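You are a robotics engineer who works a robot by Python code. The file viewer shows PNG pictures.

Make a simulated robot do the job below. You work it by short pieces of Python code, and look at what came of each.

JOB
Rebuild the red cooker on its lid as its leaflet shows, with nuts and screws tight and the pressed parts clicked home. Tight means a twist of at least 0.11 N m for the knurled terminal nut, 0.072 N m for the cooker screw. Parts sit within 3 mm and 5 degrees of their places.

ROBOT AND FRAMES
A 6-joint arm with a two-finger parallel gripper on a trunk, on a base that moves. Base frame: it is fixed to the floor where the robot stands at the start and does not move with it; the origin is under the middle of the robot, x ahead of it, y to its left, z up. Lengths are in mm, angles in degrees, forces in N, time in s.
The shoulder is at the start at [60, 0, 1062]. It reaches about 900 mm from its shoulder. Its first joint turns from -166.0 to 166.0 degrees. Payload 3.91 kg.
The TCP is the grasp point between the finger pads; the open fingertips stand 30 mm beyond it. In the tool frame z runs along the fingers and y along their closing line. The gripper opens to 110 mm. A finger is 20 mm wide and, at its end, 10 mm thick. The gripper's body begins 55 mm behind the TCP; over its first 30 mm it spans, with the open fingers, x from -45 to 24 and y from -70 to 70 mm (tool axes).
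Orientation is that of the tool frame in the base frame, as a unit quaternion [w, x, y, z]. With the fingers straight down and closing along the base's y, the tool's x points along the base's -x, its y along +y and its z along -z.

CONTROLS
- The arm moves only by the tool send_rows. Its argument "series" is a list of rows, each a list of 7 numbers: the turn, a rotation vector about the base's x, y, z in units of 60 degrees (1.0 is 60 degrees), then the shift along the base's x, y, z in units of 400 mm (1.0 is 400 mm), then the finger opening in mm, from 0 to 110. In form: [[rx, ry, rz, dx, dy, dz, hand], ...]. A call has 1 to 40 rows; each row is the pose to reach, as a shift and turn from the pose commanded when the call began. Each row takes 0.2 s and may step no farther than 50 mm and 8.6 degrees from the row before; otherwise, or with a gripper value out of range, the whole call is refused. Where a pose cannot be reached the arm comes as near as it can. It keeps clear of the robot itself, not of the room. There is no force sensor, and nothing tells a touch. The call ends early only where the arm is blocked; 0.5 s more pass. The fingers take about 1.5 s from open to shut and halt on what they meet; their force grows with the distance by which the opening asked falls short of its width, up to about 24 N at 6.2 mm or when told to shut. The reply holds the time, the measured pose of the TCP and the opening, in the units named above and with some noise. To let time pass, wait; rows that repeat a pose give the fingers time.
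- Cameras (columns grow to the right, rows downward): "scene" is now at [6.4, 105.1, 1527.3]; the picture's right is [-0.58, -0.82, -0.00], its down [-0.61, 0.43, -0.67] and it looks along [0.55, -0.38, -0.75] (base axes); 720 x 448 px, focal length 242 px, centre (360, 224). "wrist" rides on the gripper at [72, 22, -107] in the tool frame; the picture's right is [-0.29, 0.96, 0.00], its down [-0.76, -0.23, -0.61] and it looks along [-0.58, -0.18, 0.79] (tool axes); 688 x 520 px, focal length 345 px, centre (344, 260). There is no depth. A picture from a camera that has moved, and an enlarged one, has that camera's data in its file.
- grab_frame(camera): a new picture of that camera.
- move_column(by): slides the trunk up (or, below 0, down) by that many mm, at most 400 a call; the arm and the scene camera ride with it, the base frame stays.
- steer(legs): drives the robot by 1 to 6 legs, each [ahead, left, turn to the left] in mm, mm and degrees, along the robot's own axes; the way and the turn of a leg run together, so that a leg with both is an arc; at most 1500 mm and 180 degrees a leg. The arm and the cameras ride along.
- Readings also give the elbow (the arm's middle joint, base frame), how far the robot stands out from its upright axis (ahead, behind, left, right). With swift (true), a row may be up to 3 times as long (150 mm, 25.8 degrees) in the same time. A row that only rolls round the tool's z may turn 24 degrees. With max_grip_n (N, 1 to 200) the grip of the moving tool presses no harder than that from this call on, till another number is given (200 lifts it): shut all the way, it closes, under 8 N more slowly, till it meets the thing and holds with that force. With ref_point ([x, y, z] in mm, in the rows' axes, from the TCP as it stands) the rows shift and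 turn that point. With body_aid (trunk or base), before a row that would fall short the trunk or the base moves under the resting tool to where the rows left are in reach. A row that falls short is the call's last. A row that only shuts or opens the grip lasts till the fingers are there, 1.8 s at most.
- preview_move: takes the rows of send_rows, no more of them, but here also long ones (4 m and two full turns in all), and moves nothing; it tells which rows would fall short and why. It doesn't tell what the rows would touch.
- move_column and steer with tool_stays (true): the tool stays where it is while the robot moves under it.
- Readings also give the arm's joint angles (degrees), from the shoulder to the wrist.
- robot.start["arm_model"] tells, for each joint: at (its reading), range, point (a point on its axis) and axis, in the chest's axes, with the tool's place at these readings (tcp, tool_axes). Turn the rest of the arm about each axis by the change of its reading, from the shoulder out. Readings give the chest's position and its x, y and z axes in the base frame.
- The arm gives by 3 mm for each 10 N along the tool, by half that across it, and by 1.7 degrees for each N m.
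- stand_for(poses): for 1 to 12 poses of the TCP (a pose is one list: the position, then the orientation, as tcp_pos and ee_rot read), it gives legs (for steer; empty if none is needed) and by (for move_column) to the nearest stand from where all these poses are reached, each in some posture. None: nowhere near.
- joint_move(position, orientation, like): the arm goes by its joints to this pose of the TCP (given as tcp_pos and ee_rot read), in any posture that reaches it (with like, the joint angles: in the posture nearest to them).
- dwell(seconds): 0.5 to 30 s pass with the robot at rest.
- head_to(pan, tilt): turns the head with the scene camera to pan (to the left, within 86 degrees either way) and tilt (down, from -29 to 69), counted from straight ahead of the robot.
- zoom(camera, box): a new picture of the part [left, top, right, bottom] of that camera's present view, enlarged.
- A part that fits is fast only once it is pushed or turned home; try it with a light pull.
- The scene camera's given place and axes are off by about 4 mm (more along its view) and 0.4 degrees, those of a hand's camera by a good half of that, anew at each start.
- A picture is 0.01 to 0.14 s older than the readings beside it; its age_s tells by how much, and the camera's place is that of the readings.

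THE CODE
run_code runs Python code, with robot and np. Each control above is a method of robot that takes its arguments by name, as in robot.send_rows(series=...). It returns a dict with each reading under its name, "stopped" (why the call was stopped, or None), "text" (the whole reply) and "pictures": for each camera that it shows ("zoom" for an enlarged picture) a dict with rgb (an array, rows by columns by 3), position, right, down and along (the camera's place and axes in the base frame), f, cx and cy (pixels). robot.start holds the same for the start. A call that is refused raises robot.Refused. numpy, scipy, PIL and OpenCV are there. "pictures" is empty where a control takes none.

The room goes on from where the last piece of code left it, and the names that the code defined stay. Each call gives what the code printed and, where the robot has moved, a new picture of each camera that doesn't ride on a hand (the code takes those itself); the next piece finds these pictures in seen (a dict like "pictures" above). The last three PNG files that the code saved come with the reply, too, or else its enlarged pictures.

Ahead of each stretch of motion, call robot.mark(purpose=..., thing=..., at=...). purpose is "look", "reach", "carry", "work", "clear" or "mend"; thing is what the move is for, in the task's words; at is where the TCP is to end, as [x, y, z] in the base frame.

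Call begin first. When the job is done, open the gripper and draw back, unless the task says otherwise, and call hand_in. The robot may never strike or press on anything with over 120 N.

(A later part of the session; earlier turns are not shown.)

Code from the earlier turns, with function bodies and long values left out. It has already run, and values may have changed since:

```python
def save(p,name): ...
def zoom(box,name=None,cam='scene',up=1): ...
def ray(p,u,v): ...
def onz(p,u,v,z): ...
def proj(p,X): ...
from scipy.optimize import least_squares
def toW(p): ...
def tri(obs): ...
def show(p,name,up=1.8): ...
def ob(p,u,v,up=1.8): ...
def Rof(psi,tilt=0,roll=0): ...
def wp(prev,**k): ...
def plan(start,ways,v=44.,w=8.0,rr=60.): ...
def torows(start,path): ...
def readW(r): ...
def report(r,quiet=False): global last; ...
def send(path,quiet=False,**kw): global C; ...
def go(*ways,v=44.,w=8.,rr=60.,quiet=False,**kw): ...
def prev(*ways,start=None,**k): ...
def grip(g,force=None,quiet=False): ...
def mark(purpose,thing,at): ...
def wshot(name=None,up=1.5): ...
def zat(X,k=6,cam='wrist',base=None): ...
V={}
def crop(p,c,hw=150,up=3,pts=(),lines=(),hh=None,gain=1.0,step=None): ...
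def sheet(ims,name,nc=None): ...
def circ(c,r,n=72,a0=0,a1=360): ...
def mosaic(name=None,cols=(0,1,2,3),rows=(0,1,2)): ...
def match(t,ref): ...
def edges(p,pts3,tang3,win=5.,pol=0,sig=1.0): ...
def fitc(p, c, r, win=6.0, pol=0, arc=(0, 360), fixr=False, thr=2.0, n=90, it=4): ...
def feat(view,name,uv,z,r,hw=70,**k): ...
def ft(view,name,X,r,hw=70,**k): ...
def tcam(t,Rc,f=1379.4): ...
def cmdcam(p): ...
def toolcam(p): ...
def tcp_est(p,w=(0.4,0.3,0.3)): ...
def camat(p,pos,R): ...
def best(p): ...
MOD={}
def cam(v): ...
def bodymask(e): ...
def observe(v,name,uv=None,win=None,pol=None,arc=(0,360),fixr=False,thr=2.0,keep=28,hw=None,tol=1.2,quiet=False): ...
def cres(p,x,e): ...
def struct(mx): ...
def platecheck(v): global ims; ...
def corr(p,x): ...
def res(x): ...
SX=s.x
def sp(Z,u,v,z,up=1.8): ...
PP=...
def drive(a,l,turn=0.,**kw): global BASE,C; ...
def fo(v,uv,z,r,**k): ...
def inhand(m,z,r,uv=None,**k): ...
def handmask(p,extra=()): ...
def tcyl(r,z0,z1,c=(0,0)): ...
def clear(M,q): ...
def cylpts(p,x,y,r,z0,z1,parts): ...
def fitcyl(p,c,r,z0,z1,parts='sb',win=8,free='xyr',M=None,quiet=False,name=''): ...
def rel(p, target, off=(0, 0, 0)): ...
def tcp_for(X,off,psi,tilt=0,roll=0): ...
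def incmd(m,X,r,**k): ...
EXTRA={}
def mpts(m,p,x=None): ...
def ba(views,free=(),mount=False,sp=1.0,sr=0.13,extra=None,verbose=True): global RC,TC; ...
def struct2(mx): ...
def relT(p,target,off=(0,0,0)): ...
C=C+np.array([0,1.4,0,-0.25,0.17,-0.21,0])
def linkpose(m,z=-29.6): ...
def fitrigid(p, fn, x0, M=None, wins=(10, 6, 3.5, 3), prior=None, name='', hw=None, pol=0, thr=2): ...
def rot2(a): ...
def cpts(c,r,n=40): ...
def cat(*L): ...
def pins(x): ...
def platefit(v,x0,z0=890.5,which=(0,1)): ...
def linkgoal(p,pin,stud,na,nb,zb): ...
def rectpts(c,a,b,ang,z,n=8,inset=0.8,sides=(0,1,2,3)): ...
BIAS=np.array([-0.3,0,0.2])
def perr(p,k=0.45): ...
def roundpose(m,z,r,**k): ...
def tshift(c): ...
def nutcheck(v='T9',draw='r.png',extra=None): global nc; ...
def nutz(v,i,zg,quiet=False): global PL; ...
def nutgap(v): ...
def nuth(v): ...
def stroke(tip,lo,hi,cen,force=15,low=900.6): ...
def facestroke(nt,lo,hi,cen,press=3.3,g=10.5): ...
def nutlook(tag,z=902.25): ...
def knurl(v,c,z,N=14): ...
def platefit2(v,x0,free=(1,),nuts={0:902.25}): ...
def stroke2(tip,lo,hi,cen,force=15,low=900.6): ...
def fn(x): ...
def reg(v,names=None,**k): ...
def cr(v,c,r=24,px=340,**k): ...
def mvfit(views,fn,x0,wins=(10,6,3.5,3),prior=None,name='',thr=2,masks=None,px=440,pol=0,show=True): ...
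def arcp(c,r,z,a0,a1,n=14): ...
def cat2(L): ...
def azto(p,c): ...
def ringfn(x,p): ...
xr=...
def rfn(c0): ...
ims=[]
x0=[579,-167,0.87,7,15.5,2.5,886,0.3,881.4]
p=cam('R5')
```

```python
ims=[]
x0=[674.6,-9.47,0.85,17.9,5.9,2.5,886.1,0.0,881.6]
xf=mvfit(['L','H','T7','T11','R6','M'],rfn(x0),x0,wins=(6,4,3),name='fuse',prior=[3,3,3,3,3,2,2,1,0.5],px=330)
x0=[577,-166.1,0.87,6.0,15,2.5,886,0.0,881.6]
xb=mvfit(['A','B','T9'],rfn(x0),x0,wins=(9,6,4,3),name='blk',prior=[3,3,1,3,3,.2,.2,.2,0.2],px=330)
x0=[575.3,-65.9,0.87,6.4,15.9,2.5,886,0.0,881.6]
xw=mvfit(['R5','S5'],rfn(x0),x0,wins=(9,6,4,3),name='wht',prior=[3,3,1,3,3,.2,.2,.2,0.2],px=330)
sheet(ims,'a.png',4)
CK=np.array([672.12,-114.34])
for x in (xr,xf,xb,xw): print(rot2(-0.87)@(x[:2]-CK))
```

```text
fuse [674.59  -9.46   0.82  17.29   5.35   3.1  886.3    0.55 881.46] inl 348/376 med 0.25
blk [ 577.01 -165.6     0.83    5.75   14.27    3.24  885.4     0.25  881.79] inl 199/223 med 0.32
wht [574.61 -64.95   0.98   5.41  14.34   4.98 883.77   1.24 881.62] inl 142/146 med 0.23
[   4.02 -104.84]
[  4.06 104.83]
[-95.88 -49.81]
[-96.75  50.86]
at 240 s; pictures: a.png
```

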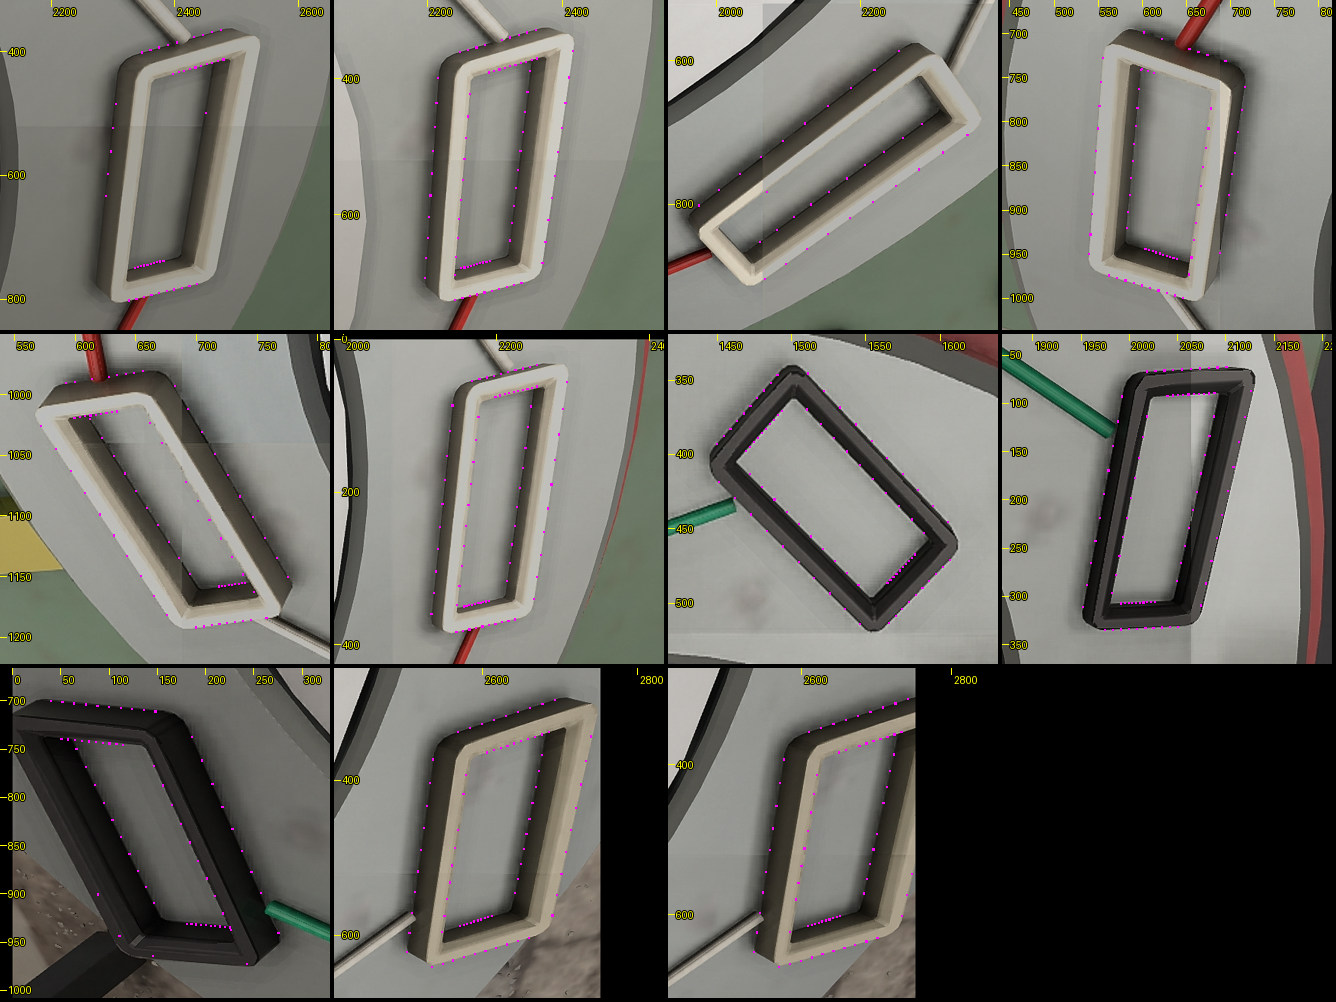

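```python
SK={'ring':np.array([677.73,-219.1]),'fuse':np.array([674.59,-9.46]),'blk':np.array([577.0,-165.65]),'wht':np.array([575.5,-65.9])}
def seenin(X,mx=600):
    X=np.array(X,float); out=[]
    for v in V:
        if v in 'ab': continue
        p=cam(v); 
        if (X-p['position'])@p['along']<=0: continue
        q=proj(p,X); d=np.linalg.norm(X-p['position']); h,w=p['rgb'].shape[:2]
        if 60<q[0]<w-60 and 60<q[1]<h-60 and d<mx:
            M=handmask(V[v],EXTRA.get(v,()))
            if p['rgb'][int(q[1]),int(q[0])].sum()>0 and M[int(q[1]),int(q[0])]==0: out.append((v,int(d)))
    return sorted(out,key=lambda a:a[1])
for n in ['brown','fuse','block','switch','therm','spring','orange','lever1']:
    print(n,seenin(PP[n])[:10])
```

```text
brown []
fuse [('N', 432), ('T3', 500), ('T2', 510), ('S2', 515), ('T', 528), ('R2', 531), ('S', 546), ('R', 559), ('M', 560), ('G', 578)]
block [('T7', 366), ('T8', 366), ('T5', 369), ('T6', 369), ('T4', 376), ('S4', 380), ('T9', 380), ('S3', 383), ('T3', 386), ('R4', 388)]
switch [('W2', 248), ('L', 313), ('K', 315), ('J', 320), ('T11', 322), ('T7', 324), ('T6', 325), ('I', 326), ('H', 332), ('T10', 339)]
therm [('O', 197), ('N', 472), ('T3', 568), ('T2', 576), ('S2', 580), ('R2', 594)]
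spring [('W2', 190), ('W1', 218), ('C', 300), ('T7', 401), ('T6', 402), ('T10', 406), ('S3', 416), ('R3', 432), ('S6', 449), ('R6', 455)]
orange [('W3', 229), ('C', 319), ('T7', 421), ('T6', 422), ('S3', 435), ('T10', 440), ('R3', 450), ('S6', 483), ('R6', 488)]
lever1 [('W3', 213), ('S3', 459), ('R3', 473), ('T10', 477), ('S6', 518), ('R6', 523)]
at 240 s; pictures: none, as the robot has not moved
```

```python
def hz(X,hw=8,name=None):
    g=corr(toW(robot.grab_frame(camera='scene')['pictures']['scene']),SX); q=proj(g,np.array(X,float))
    z=zoom((q[0]-hw*720/448,q[1]-hw,q[0]+hw*720/448,q[1]+hw),name); return corr(toW(z),SX)
ims=[]
pb=hz(PP['brown'],hw=37)
cr(pb,PP['brown'],r=25,px=440)
cr('N',PP['fuse'],r=25,px=440); cr('T3',PP['fuse'],r=25,px=440)
cr('T7',PP['block'],r=25,px=440); cr('T8',PP['block'],r=25,px=440); cr('T9',PP['block'],r=25,px=440)
sheet(ims,'a.png',3); ims=[]
cr('W2',PP['switch'],r=25,px=440); cr('L',PP['switch'],r=25,px=440);cr('T11',PP['switch'],r=25,px=440)
cr('O',PP['therm'],r=40,px=440); cr('W2',PP['spring'],r=18,px=440); cr('W3',PP['orange'],r=18,px=440)
sheet(ims,'b.png',3); ims=[]
z=zoom((290,148,350,185),'c.png',up=2)
```

```text
at 240 s; pictures: a.png, b.png, c.png
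```

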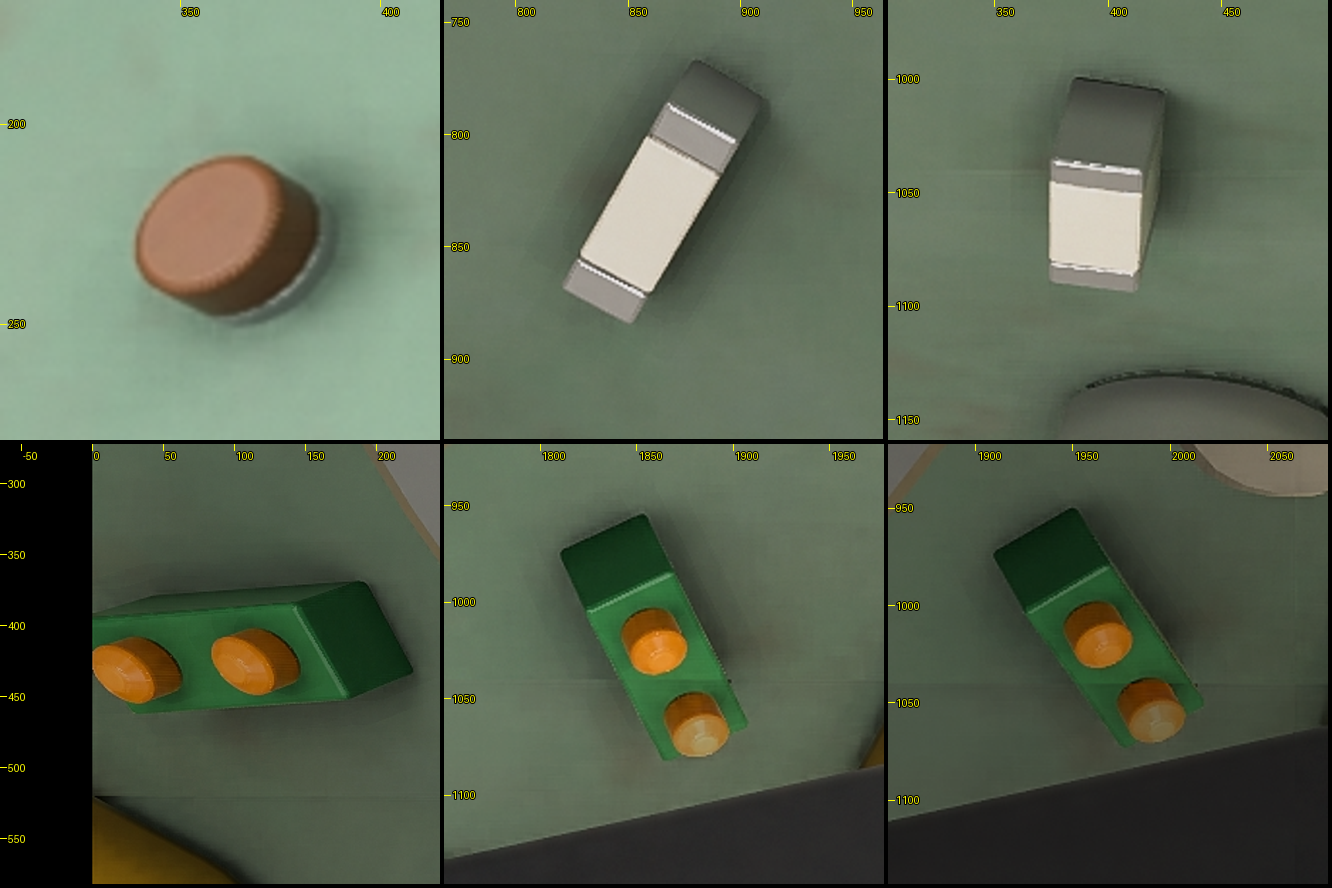

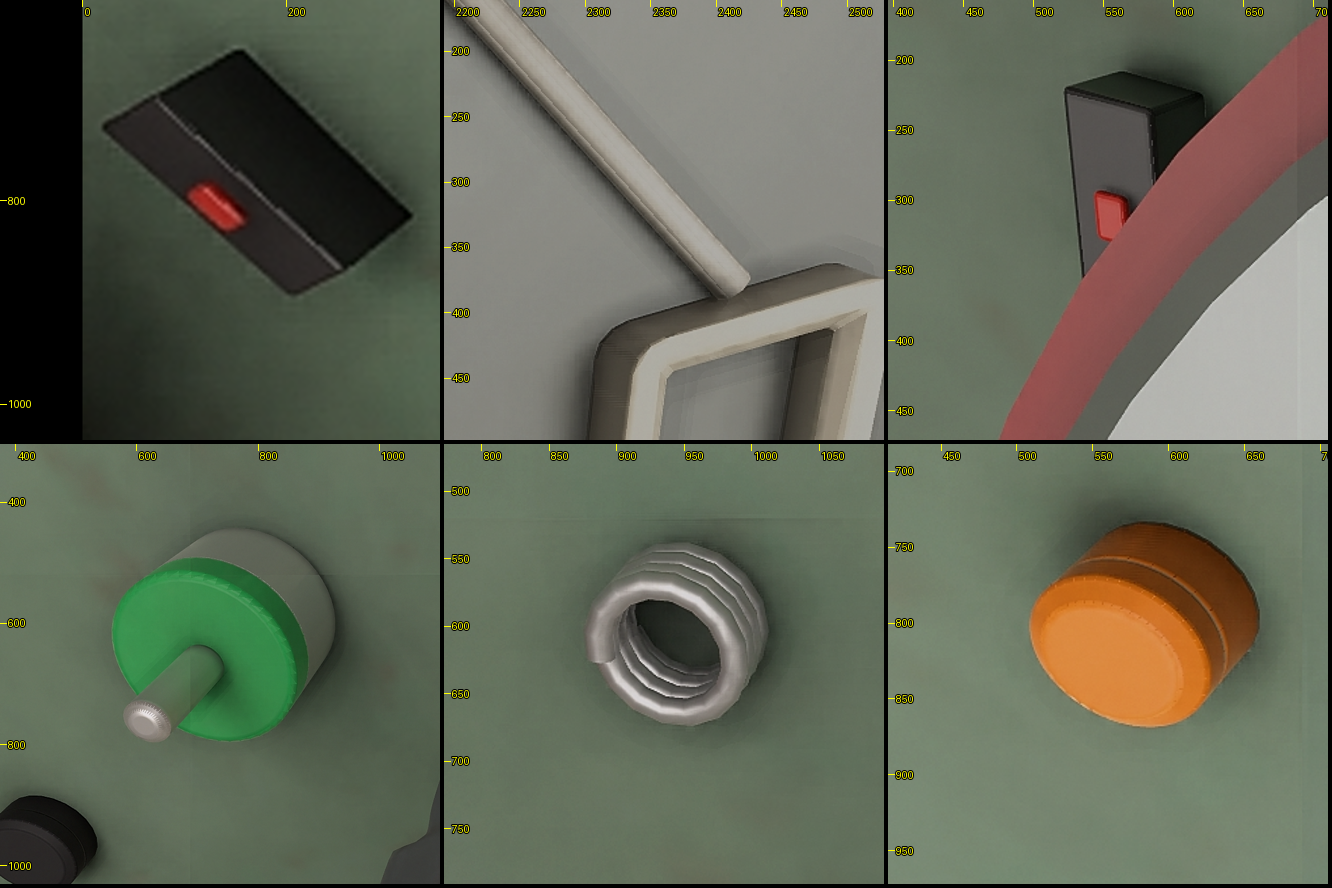

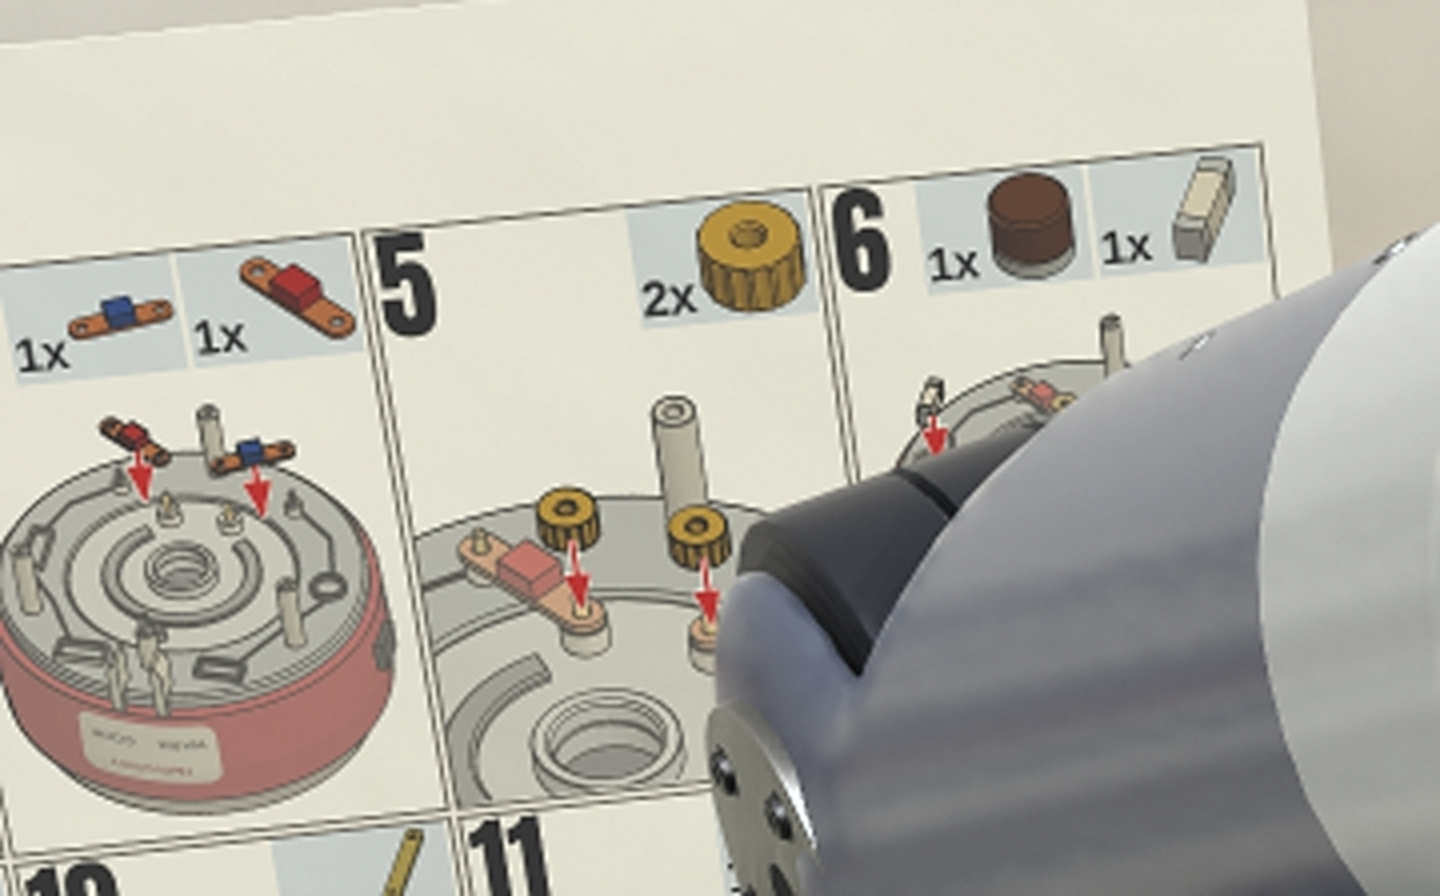

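```python
def boxsil(c,a,b,ang,z0,z1,eye,ref=None,n=8,inset=1.2,inner=False,R3=None):
    # silhouette edges of a box; ref = (c,a,b,ang,z0,z1) fixes which edges are used
    def frame(c,a,b,ang,z0,z1):
        R=np.eye(3); R[:2,:2]=rot2(ang)
        if R3 is not None: R=R3@R
        return np.array([c[0],c[1],(z0+z1)/2]),R,np.array([a,b,(z1-z0)/2])
    o,R,h=frame(c,a,b,ang,z0,z1); o0,R0_,h0=frame(*(ref or (c,a,b,ang,z0,z1)))
    e=R0_.T@(eye-o0); X=[];T=[]
    for ax in range(3):
        i,j=[k for k in range(3) if k!=ax]
        for si in (1,-1):
            for sj in (1,-1):
                fi=si*e[i]>h0[i]; fj=sj*e[j]>h0[j]
                if fi!=fj or (inner and fi and fj):
                    for s in np.linspace(-1,1,n):
                        q=np.zeros(3); q[i]=si*h[i]; q[j]=sj*h[j]; q[ax]=s*(h[ax]-inset)
                        X.append(o+R@q); T.append(R[:,ax])
    return np.array(X),np.array(T)
def boxfn(x0,z0=741.3):
    return lambda x,p: boxsil(x[:2],x[3],x[4],x[2],z0,z0+x[5],p['position'],ref=(x0[:2],x0[3],x0[4],x0[2],z0,z0+x0[5]))
p=cam('N'); print([np.round(onz(p,u,w,741.3),1) for u,w in [(880,767),(913,785)]],[np.round(onz(p,u,w,753),1) for u,w in [(821,867),(852,884),(868,786),(899,803)]])
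p=cam('T8'); print([np.round(onz(p,u,w,741.3),1) for u,w in [(1810,974),(1853,954)]],[np.round(onz(p,u,w,755),1) for u,w in [(1824,1005),(1869,983),(1865,1082),(1908,1062)]])
p=cam('W2'); print([np.round(onz(p,u,w,741.3),1) for u,w in [(157,652),(323,814)]],[np.round(onz(p,u,w,757),1) for u,w in [(75,700),(20,728),(207,893),(255,868)]])
```

```text
[array([ 869.4, -457. ,  741.3]), array([ 876.6, -449.8,  741.3])] [array([ 891.7, -481.4,  753. ]), array([ 898.9, -474.8,  753. ]), array([ 869.5, -457.2,  753. ]), array([ 876.2, -450.7,  753. ])]
[array([ 880.4, -247.6,  741.3]), array([ 888.3, -239.2,  741.3])] [array([ 880.4, -247.5,  755. ]), array([ 888. , -238.6,  755. ]), array([ 901.6, -267.3,  755. ]), array([ 909.2, -258.5,  755. ])]
[array([675.4,  59.2, 741.3]), array([702.1,  63.6, 741.3])] [array([675.5,  59.7, 757. ]), array([676.9,  49.8, 757. ]), array([703.7,  54.4, 757. ]), array([702. ,  63.8, 757. ])]
at 240 s; pictures: none, as the robot has not moved
```

```python
ims=[]
x0=[884.1,-466,-47,16.8,4.9,11.8]; xfu=mvfit(['N','T3','T2','R2','M'],boxfn(x0),x0,wins=(8,5,3.5,3),name='fuse',px=260)
x0=[894.8,-253,-43,14.6,5.8,13.7]; xbl=mvfit(['T8','T9','T7','S3','T3'],boxfn(x0),x0,wins=(8,5,3.5,3),name='block',px=260)
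x0=[689.5,57,9,13.6,5,15.7]; xsw=mvfit(['W2'],boxfn(x0),x0,wins=(10,7,5,3.5,3),name='switch',px=260)
def cylsil(c,r,z0,z1,eye,cref=None,parts='tsb',n=14):
    cref=c if cref is None else cref
    d=np.array(eye[:2])-np.array(cref[:2]); a=np.degrees(np.arctan2(d[1],d[0])); al=np.degrees(np.arccos(min(0.99,r/np.linalg.norm(d)))); L=[]
    if 't' in parts: L.append(arcp(c,r,z1,a+al+8,a+360-al-8,n))
    if 'T' in parts: L.append(arcp(c,r,z1,a-al+8,a+al-8,n))
    if 'b' in parts: L.append(arcp(c,r,z0,a-al+8,a+al-8,n))
    if 's' in parts:
        for s in (1,-1):
            t=np.radians(a+s*al); zz=np.linspace(z0+0.12*(z1-z0),z1-0.15*(z1-z0),7)
            L.append((np.c_[np.full(7,c[0]+r*np.cos(t)),np.full(7,c[1]+r*np.sin(t)),zz],np.tile([0,0,1.],(7,1))))
    return cat2(L)
print(onz(pb,357,224,754))
fnb=lambda x,p: cat2([cylsil(x[:2],x[2],744.3,741.3+x[3],p['position'],parts='ts'),cylsil(x[:2],9.1,741.3,744.3,p['position'],parts='b')])
c=onz(pb,357,225,755); xbr=mvfit([pb],fnb,[c[0],c[1],8.3,13.7],wins=(6,4,3),name='brown',px=260)
sheet(ims,'a.png',5)
print(last['joints'] if 'joints' in last else last.keys())
```

```text
fuse [ 884.51 -467.13  -49.     18.21    4.87    8.5 ] inl 134/176 med 0.76
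block [ 895.6  -254.03  -42.08   16.12    5.98   11.58] inl 97/143 med 1.20
switch [689.54  56.48   9.2   13.86   5.1   15.58] inl 48/48 med 0.21
[604.39 339.85 754.  ]
brown [605.13 341.75   9.08   9.38] inl 42/42 med 0.02
dict_keys(['stopped', 'text', 'time', 'tcp_pos', 'ee_rot', 'gripper_width', 'joint angles', 'elbow', "joints allow a turn about the tool's z of", 'trunk travel left (down, up)', 'robot x, y, heading', 'stands out', 'chest position', 'chest axes', 'head pan, tilt', 'pictures'])
at 240 s; pictures: a.png
```

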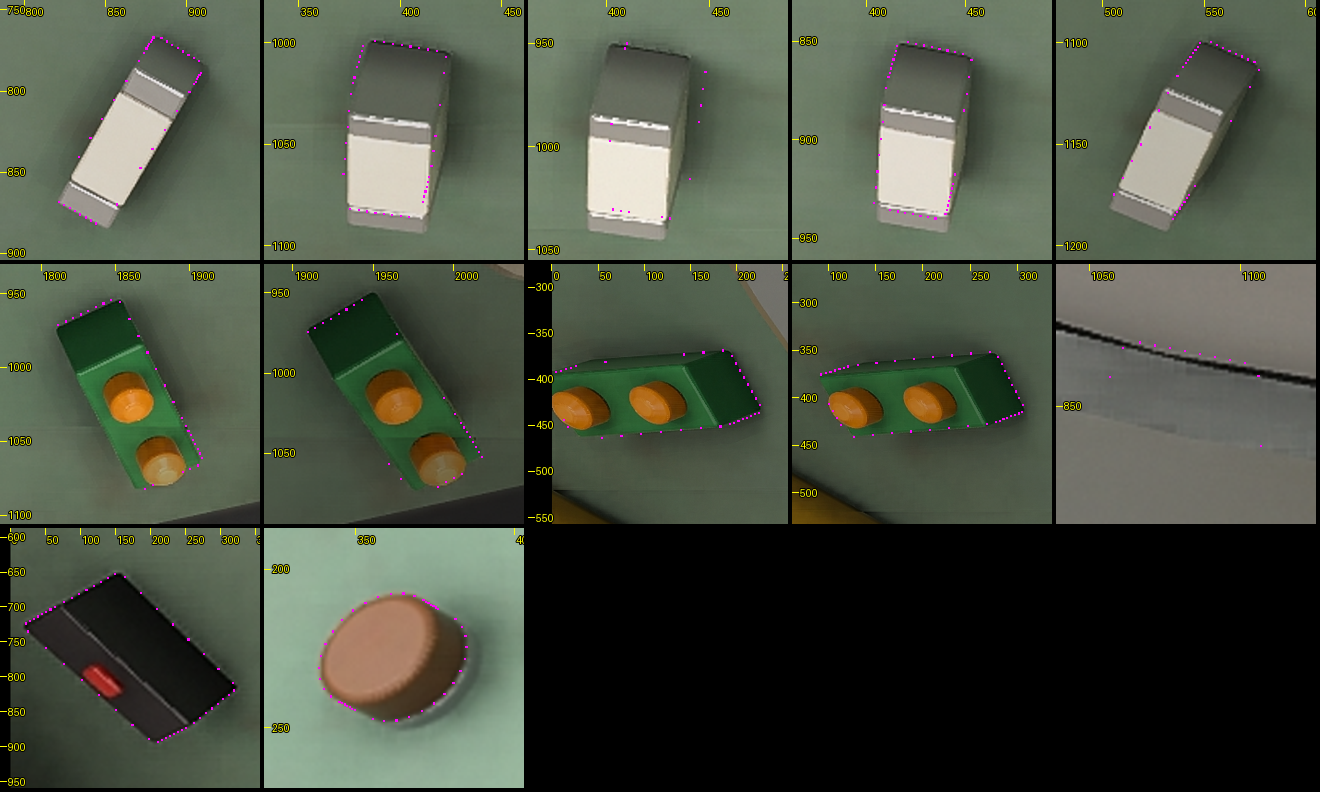

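```python
def Wb(x): return x
mark('clear','knurled terminal nut',[727.4,-136.5,975])
go(dict(z=975,v=30),quiet=True)
mark('reach','fuse',[884.2,-466,778])
go(dict(f=775,l=-240,z=985,psi=120),dict(f=878,l=-452,z=900,psi=131,g=28),dict(f=884.2,l=-466,z=815,psi=132.5,v=30))
m=mosaic('F1',cols=(1,2),rows=(0,1))
ims=[]
x0=[884.2,-466,-47.5,16.9,4.95,12]
x=mvfit(['F1'],boxfn(x0),x0,wins=(20,12,8,5,3.5,3),name='fuse',px=600)
sheet(ims,'a.png',1); print(cam('F1').get('tcp'), C)
```

```text
t 244.8 cmd [ 884.2 -466.   815.   132.5    0.     0.    28. ] | err [0.94 1.97 1.2 ] rot [-0.11  0.02 -0.13] | w 27.9 | j [19.6, 63.5, 0.0, 64.4, 0.0, 51.9, 28.3] | trunk 88.0 | stop None
fuse [ 885.68 -465.61  -47.23   16.6     4.84   13.15] inl 45/48 med 0.20
[ 884.29 -465.32  815.42] [ 884.2 -466.   815.   132.5    0.     0.    28. ]
at 245 s; pictures: scene, a.png
```

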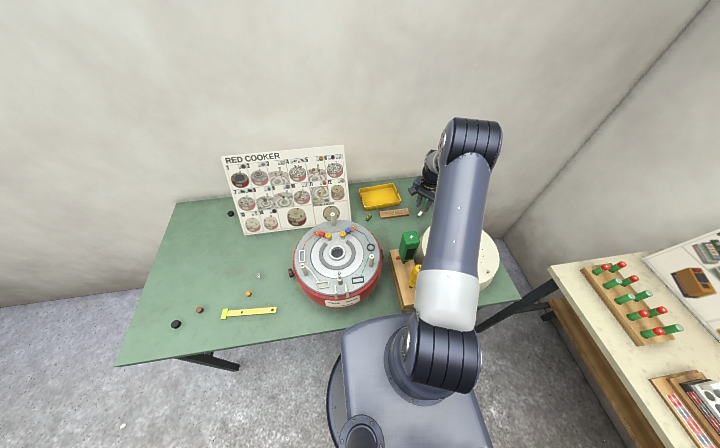

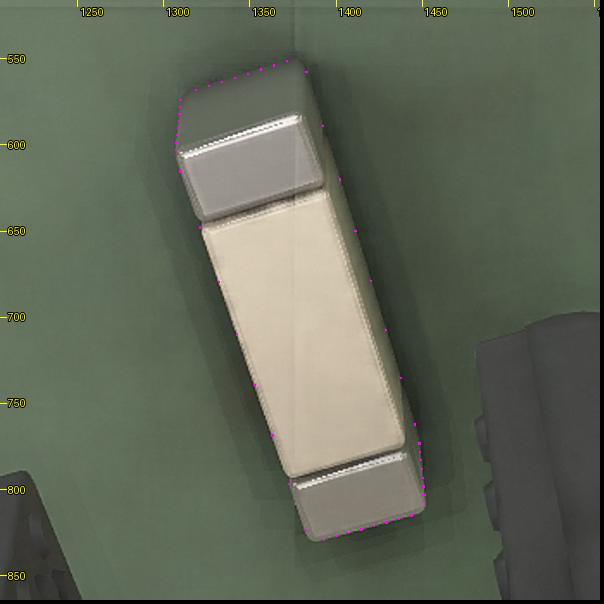

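```python
print(BIAS)
go(dict(f=885.5,l=-465.9,z=777.5,psi=132.8,g=22,v=25))
m=mosaic('F2',cols=(1,2),rows=(1,))
def boxhand(m,dims,x0,wins=(24,16,10,6,3.5,3),M=None,px=500,name='',prior=None,inner=False):
    # box in tool frame (x,-y,-z): x=[cx,cy,ang,zbottom]
    q=toolcam(m); a,b,h=dims
    fn=lambda x,p: boxsil(x[:2],a,b,x[2],x[3],x[3]+h,p['position'],ref=(x0[:2],a,b,x0[2],x0[3],x0[3]+h),inner=inner)
    return mvfit([q],fn,x0,wins=wins,masks=[handmask(m) if M is None else M],px=px,name=name,prior=prior)
ims=[]
x=boxhand(m,(16.85,4.9,12.9),[0,0,0,-36.3],name='fuse in hand'); sheet(ims,'a.png',1)
```

```text
[-0.3  0.   0.2]
t 245.9 cmd [ 885.5 -465.9  777.5  132.8    0.     0.    22. ] | err [1.4  0.18 0.9 ] rot [0.   0.   0.14] | w 22.3 | j [19.5, 68.1, 0.0, 62.6, 0.0, 49.4, 27.9] | trunk 88.0 | stop None
fuse in hand [ -0.57   1.15  -0.27 -38.36] inl 47/47 med 0.25
at 246 s; pictures: scene, a.png
```

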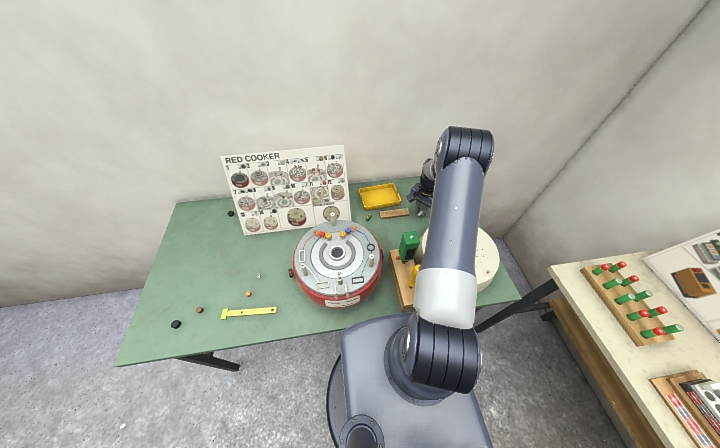

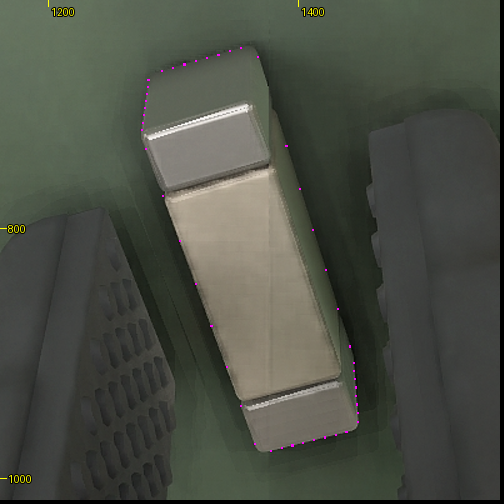

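```python
d=tshift([0,0.7,0]); print(d)
go(dict(d=d,g=14),quiet=True)
grip(0)
m=mosaic('F3',cols=(1,2),rows=(1,))
ims=[]
x=boxhand(m,(16.6,4.84,13.15),[0,0,0,-36.5],name='fuse in hand',wins=(14,10,6,3.5,3),px=700); sheet(ims,'a.png',1)
```

```text
[-0.51 -0.48  0.  ]
t 247.1 cmd [ 884.99 -466.38  777.5   132.8     0.      0.      0.  ] | err [ 1.6   0.16 -0.2 ] rot [-0.09  0.13  0.14] | w 8.8 | j [19.6, 68.2, 0.0, 62.4, -0.1, 49.5, 27.9] | trunk 88.0 | stop None
fuse in hand [  0.56  -0.02   0.01 -36.28] inl 20/20 med 0.29
at 247 s; pictures: scene, a.png
```

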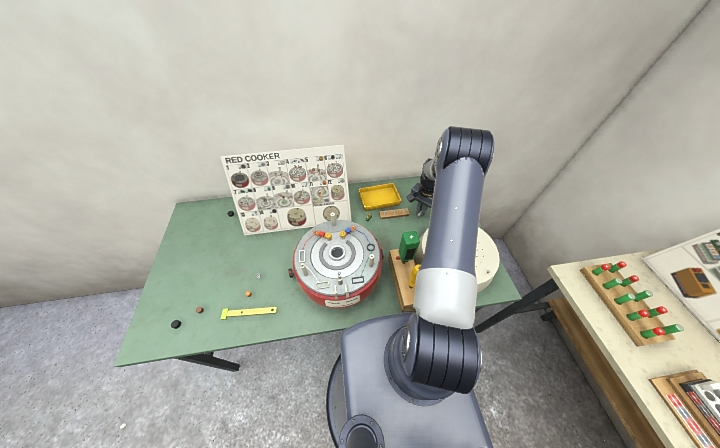

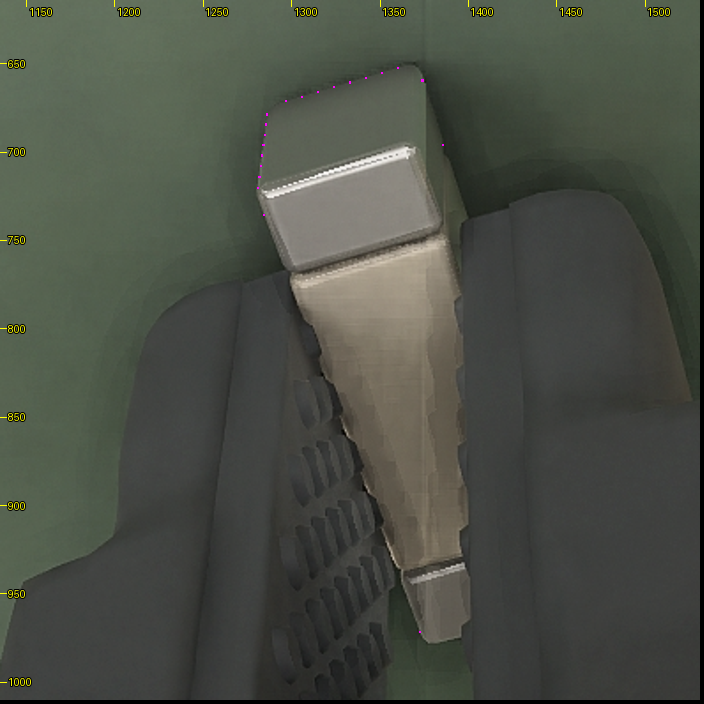

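```python
off=np.array([0.56,0,36.3]); tgt=np.array([674.59,-9.46,881.5])
T=tcp_for(tgt,off,180.85); print(T)
mark('carry','fuse',T)
go(dict(z=810,v=35),dict(f=860,l=-410,z=920,psi=140),dict(f=800,l=-280,z=992,psi=155),dict(f=690,l=-40,z=992,psi=177),dict(f=T[0],l=T[1],z=965,psi=180.85),dict(z=940,v=25))
m=mosaic('F4')
def tbox(a,b,z0,z1,c=(0,0)): return np.array([[c[0]+sx*a,c[1]+sy*b,z] for sx in (1,-1) for sy in (1,-1) for z in (z0,z1)])
print(tcyl(5,-36,-20)[:3])
```

```text
[675.15  -9.45 917.8 ]
t 251.5 cmd [675.15  -9.45 940.   180.85   0.     0.     0.  ] | err [ 0.18  1.03 -0.9 ] rot [0.   0.   0.02] | w 8.8 | j [-40.0, 33.8, 0.0, 95.6, 0.1, 50.5, 39.3] | trunk 88.0 | stop None
[[  5.     0.   -36.  ]
 [  4.62   1.91 -36.  ]
 [  3.54   3.54 -36.  ]]
at 252 s; pictures: scene, 1473_zoom.png, 1474_zoom.png, 1475_zoom.png
```

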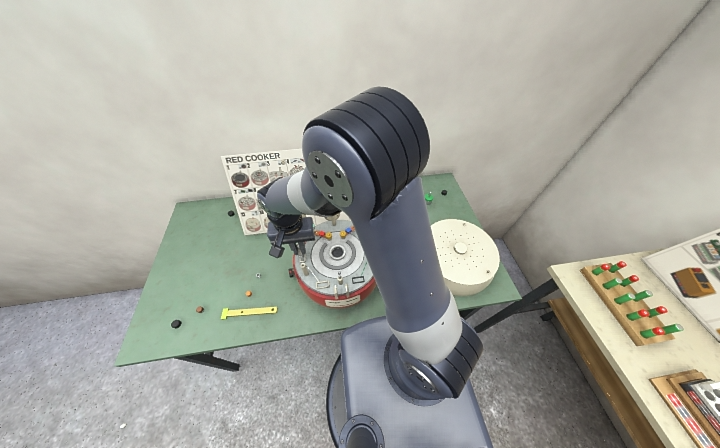

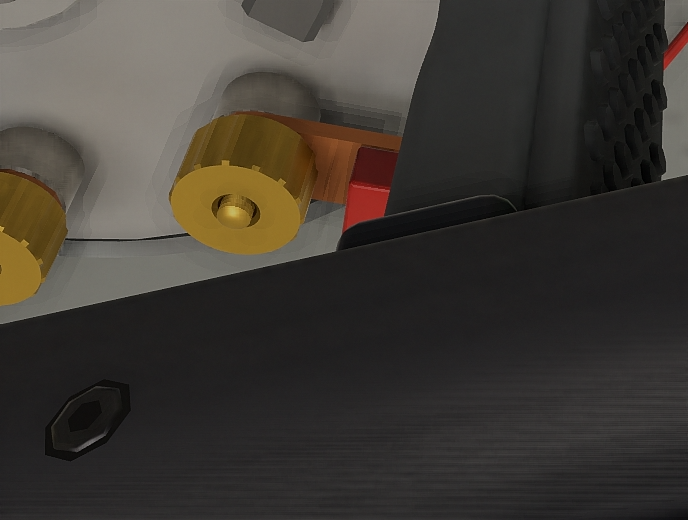

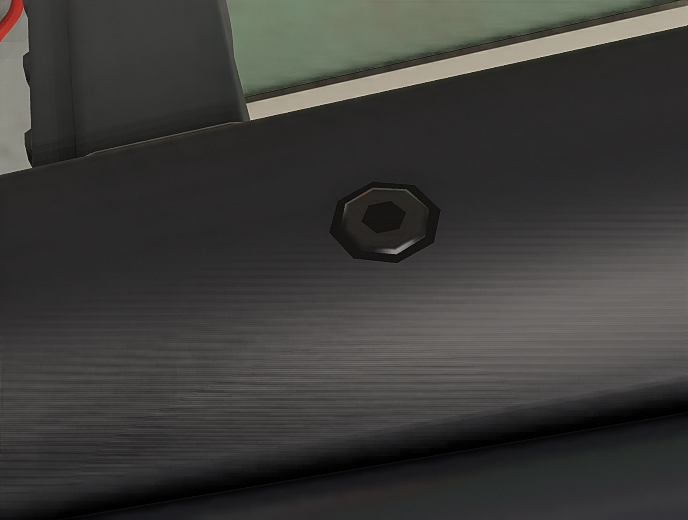

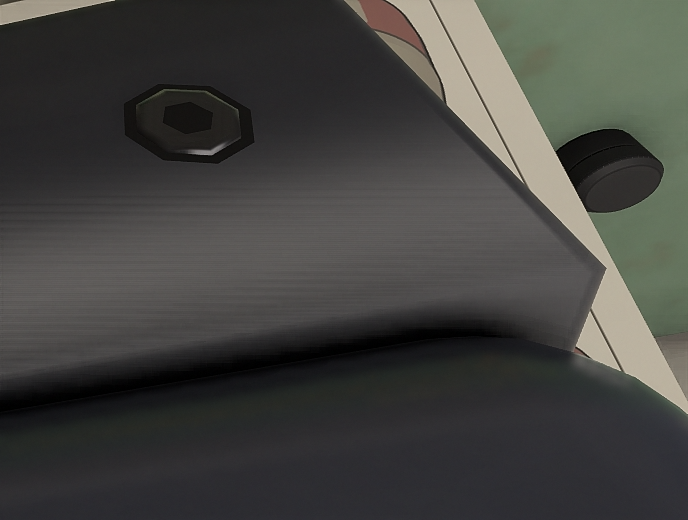

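```python
p=reg('F4',extra=[tbox(18,6,-37,-22)],draw='r.png')
print(p['tcp'],relT(p,tgt,off))
ims=[]
x=boxhand(V['F4'],(16.6,4.84,13.15),[0.5,0,0,-36.3],name='fuse in hand',wins=(6,3.5,3),px=500)
x0=list(xf); xf2=mvfit(['F4'],rfn(x0),x0,wins=(6,4,3),name='holder',prior=[3,3,3,.01,.01,.01,.01,.01,0.01],px=500)
sheet(ims,'a.png',2)
```

```text
F4 tcp [674.06  -7.86 939.56] true-cmd [-1.09  1.59 -0.44] rot [-0.01 -0.09  0.32] sd [0.03 0.08 0.19] | postL 30/30 0.2 well 55/58 0.2 deck 34/34 0.4
[674.06  -7.86 939.56] [  1.03  -1.58 -21.76]
fuse in hand [  0.61  -0.23   0.6  -36.36] inl 17/19 med 0.25
holder [674.63  -9.96   0.99  17.29   5.35   3.1  886.3    0.55 881.46] inl 25/27 med 0.30
at 252 s; pictures: r.png, a.png
```

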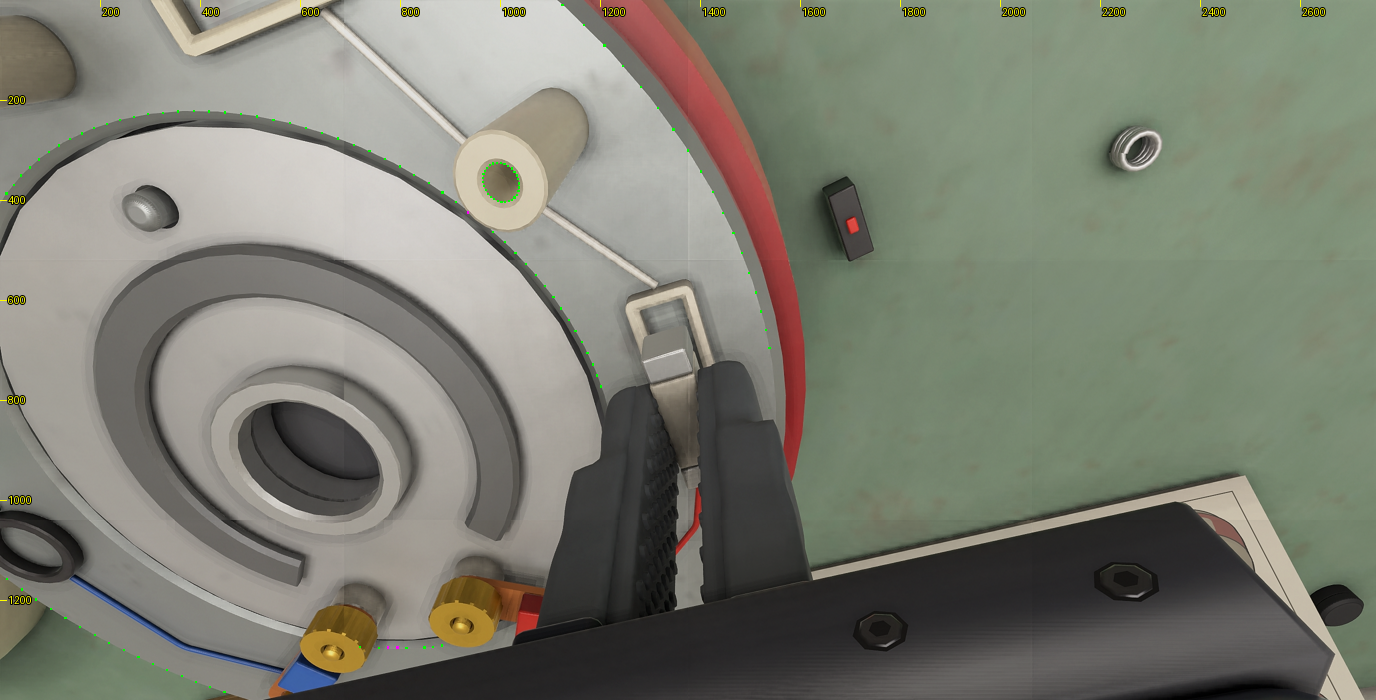

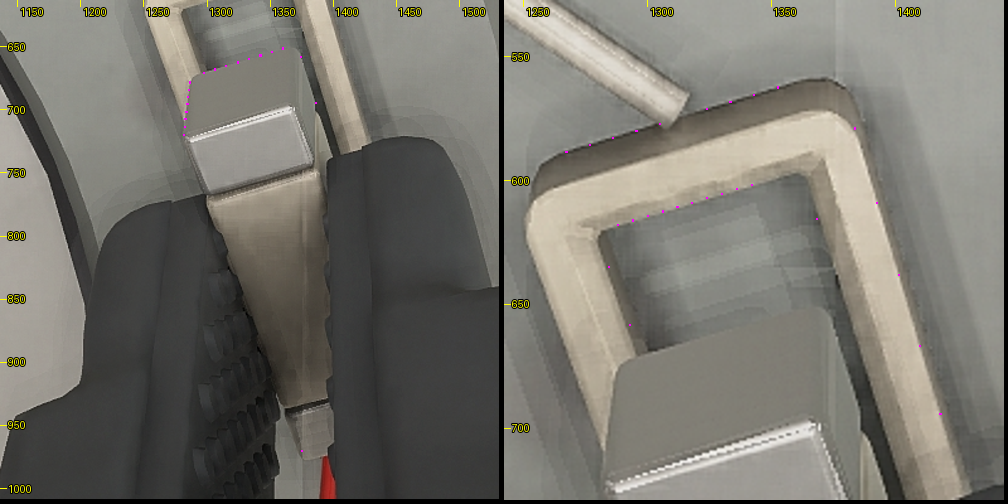

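```python
print(MOD['postL'],MOD['well'],MOD['boss'])
e=perr(p); print(e)
go(dict(f=T[0]-e[0],l=-9.65-e[1],z=924.8,psi=180.6,v=12))
m=mosaic('F5')
p=reg('F5',extra=[tbox(18,6,-37,-22)],draw=None)
print(p['tcp'],relT(p,tgt,off))
ims=[]
x=boxhand(V['F5'],(16.6,4.84,13.15),[0.5,0,0,-36.3],name='fuse in hand',wins=(6,3.5,3),px=500)
ims=[]
ims.append(crop(p,np.array([660,-9.5,886.]),hw=130,up=3.5,lines=[(rectpts(xf[:2],xf[3]+xf[5],xf[4]+xf[5],0.85,886.3,n=30)[0],0),(rectpts(xf[:2],xf[3]+xf[5],xf[4]+xf[5],0.85,881.46,n=30)[0],0)]))
sheet(ims,'a.png',1)
```

```text
{'x': array([615.76, -20.06, 936.37,   2.65]), 'pol': 1, 'r0': np.float64(2.655963993203773)} {'x': array([ 672.12, -114.35,  881.4 ,   82.61]), 'pol': 1, 'win': 6, 'sig': 0.7, 'r0': np.float64(82.66115069811066)} {'x': array([ 671.65, -114.75,  889.4 ,   19.92]), 'pol': 1, 'win': 8, 'sig': 0.5, 'r0': np.float64(19.9)}
[-0.66  0.71 -0.09]
t 252.5 cmd [675.81 -10.36 924.8  180.6    0.     0.     0.  ] | err [ 1.87 -1.13 -2.2 ] rot [-0.11 -0.03  0.27] | w 8.8 | j [-39.4, 35.6, 0.0, 96.3, 0.1, 48.0, 38.8] | trunk 88.0 | stop None
F5 tcp [676.27 -11.39 923.4 ] true-cmd [ 0.47 -1.03 -1.4 ] rot [-0.03 -0.08  0.54] sd [0.04 0.07 0.2 ] | postL 30/30 0.2 well 40/40 0.2 deck 27/27 0.3
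[676.27 -11.39 923.4 ] [-1.18  1.97 -5.59]
fuse in hand [  0.44  -0.17   0.6  -36.71] inl 18/19 med 0.20
at 253 s; pictures: scene, a.png
```

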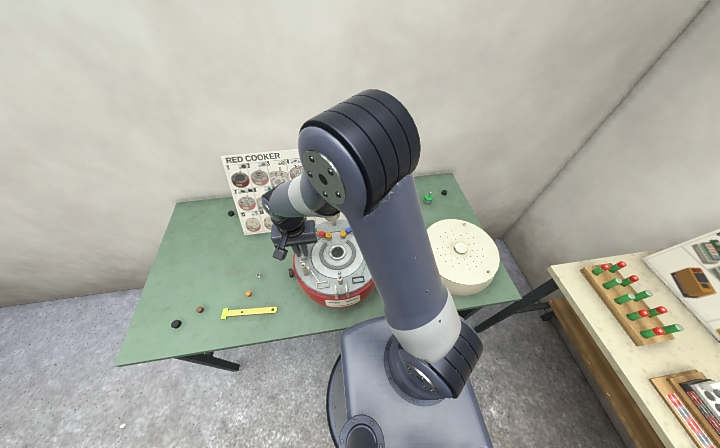

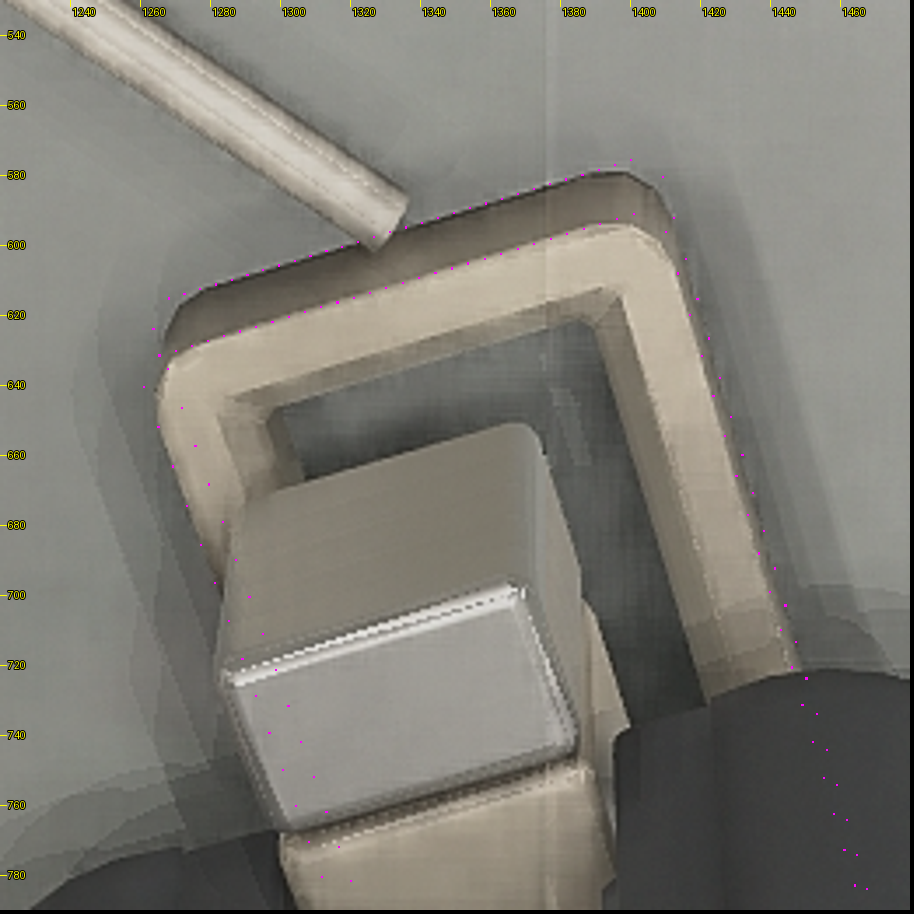

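```python
e=perr(p); print(e)
go(dict(f=T[0]-e[0],l=-9.55-e[1],z=924.5,psi=180.5,v=6),dict(z=920.3,v=3))
m=mosaic('F6')
p=reg('F6',extra=[tbox(18,6,-37,-22)],draw=None)
print(p['tcp'],relT(p,tgt,off))
ims=[]
x=boxhand(V['F6'],(16.6,4.84,13.15),[0.5,0,0,-36.3],name='fuse in hand',wins=(6,3.5,3),px=500)
ims=[]
ims.append(crop(p,np.array([660,-9.5,886.]),hw=130,up=3))
sheet(ims,'a.png',1)
```

```text
[ 0.05 -0.46 -0.52]
t 253.4 cmd [675.1   -9.09 920.3  180.5    0.     0.     0.  ] | err [ 0.38 -1.84  0.2 ] rot [-0.03  0.11 -0.1 ] | w 8.8 | j [-39.8, 36.0, 0.0, 96.4, 0.0, 47.6, 39.7] | trunk 88.0 | stop None
F6 tcp [674.63  -9.67 920.78] true-cmd [-0.47 -0.58  0.48] rot [-0.11 -0.04  0.17] sd [0.04 0.07 0.2 ] | postL 30/30 0.3 well 38/38 0.2 deck 24/24 0.3
[674.63  -9.67 920.78] [ 0.49  0.28 -2.98]
fuse in hand [ -0.75   0.52   0.19 -41.92] inl 18/18 med 0.12
at 253 s; pictures: scene, a.png
```

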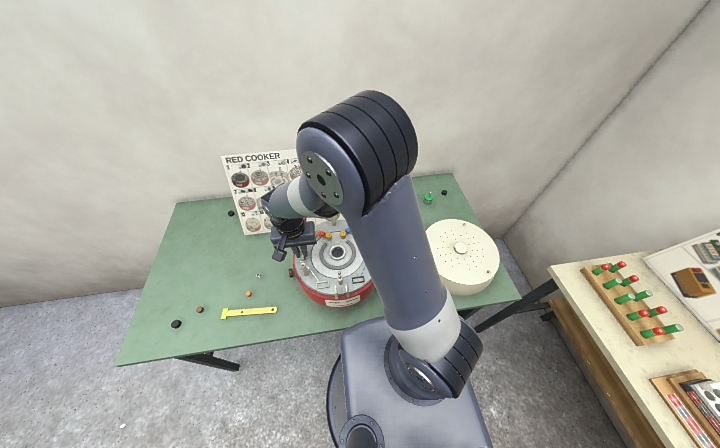

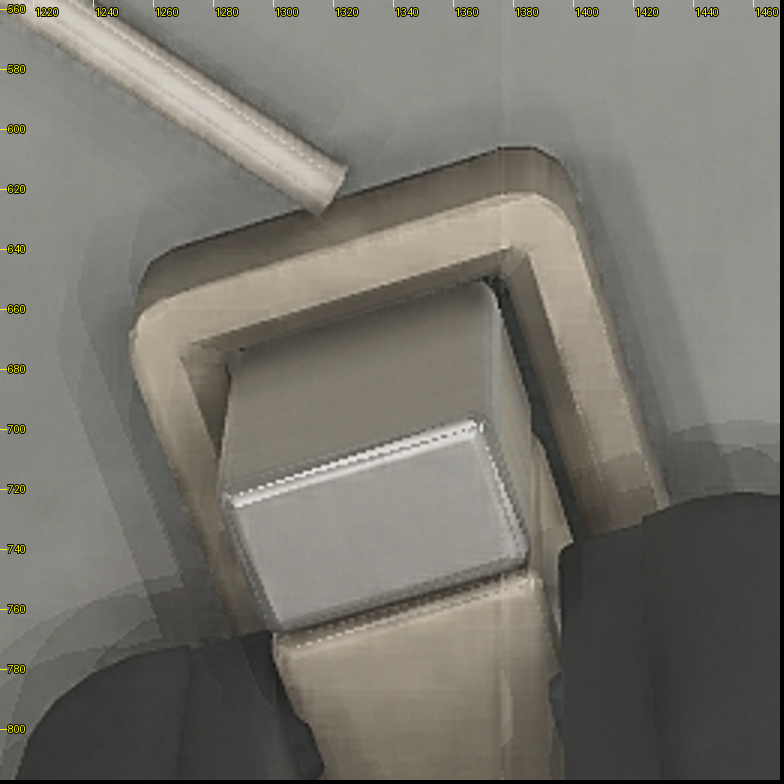

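```python
mark('work','fuse',T)
go(dict(f=675.3,l=-9.2,z=912,v=2.5))
m=mosaic('F7')
p=reg('F7',extra=[tbox(18,6,-37,-22)],draw=None)
print(p['tcp'],relT(p,tgt,off))
ims=[]
ims.append(crop(p,np.array([660,-9.5,886.]),hw=130,up=3))
sheet(ims,'a.png',1)
```

```text
t 254.6 cmd [675.3  -9.2 912.  180.5   0.    0.    0. ] | err [ 0.13 -0.52  5.3 ] rot [-0.14  0.08 -0.1 ] | w 8.8 | j [-39.7, 36.6, 0.0, 96.1, 0.1, 47.5, 39.5] | trunk 88.0 | stop None
F7 tcp [675.14  -9.48 917.89] true-cmd [-0.16 -0.28  5.89] rot [-0.1   0.02  0.15] sd [0.05 0.07 0.2 ] | postL 30/30 0.3 well 36/36 0.2 deck 24/24 0.5
[675.14  -9.48 917.89] [ 0.03  0.09 -0.09]
at 255 s; pictures: scene, a.png
```

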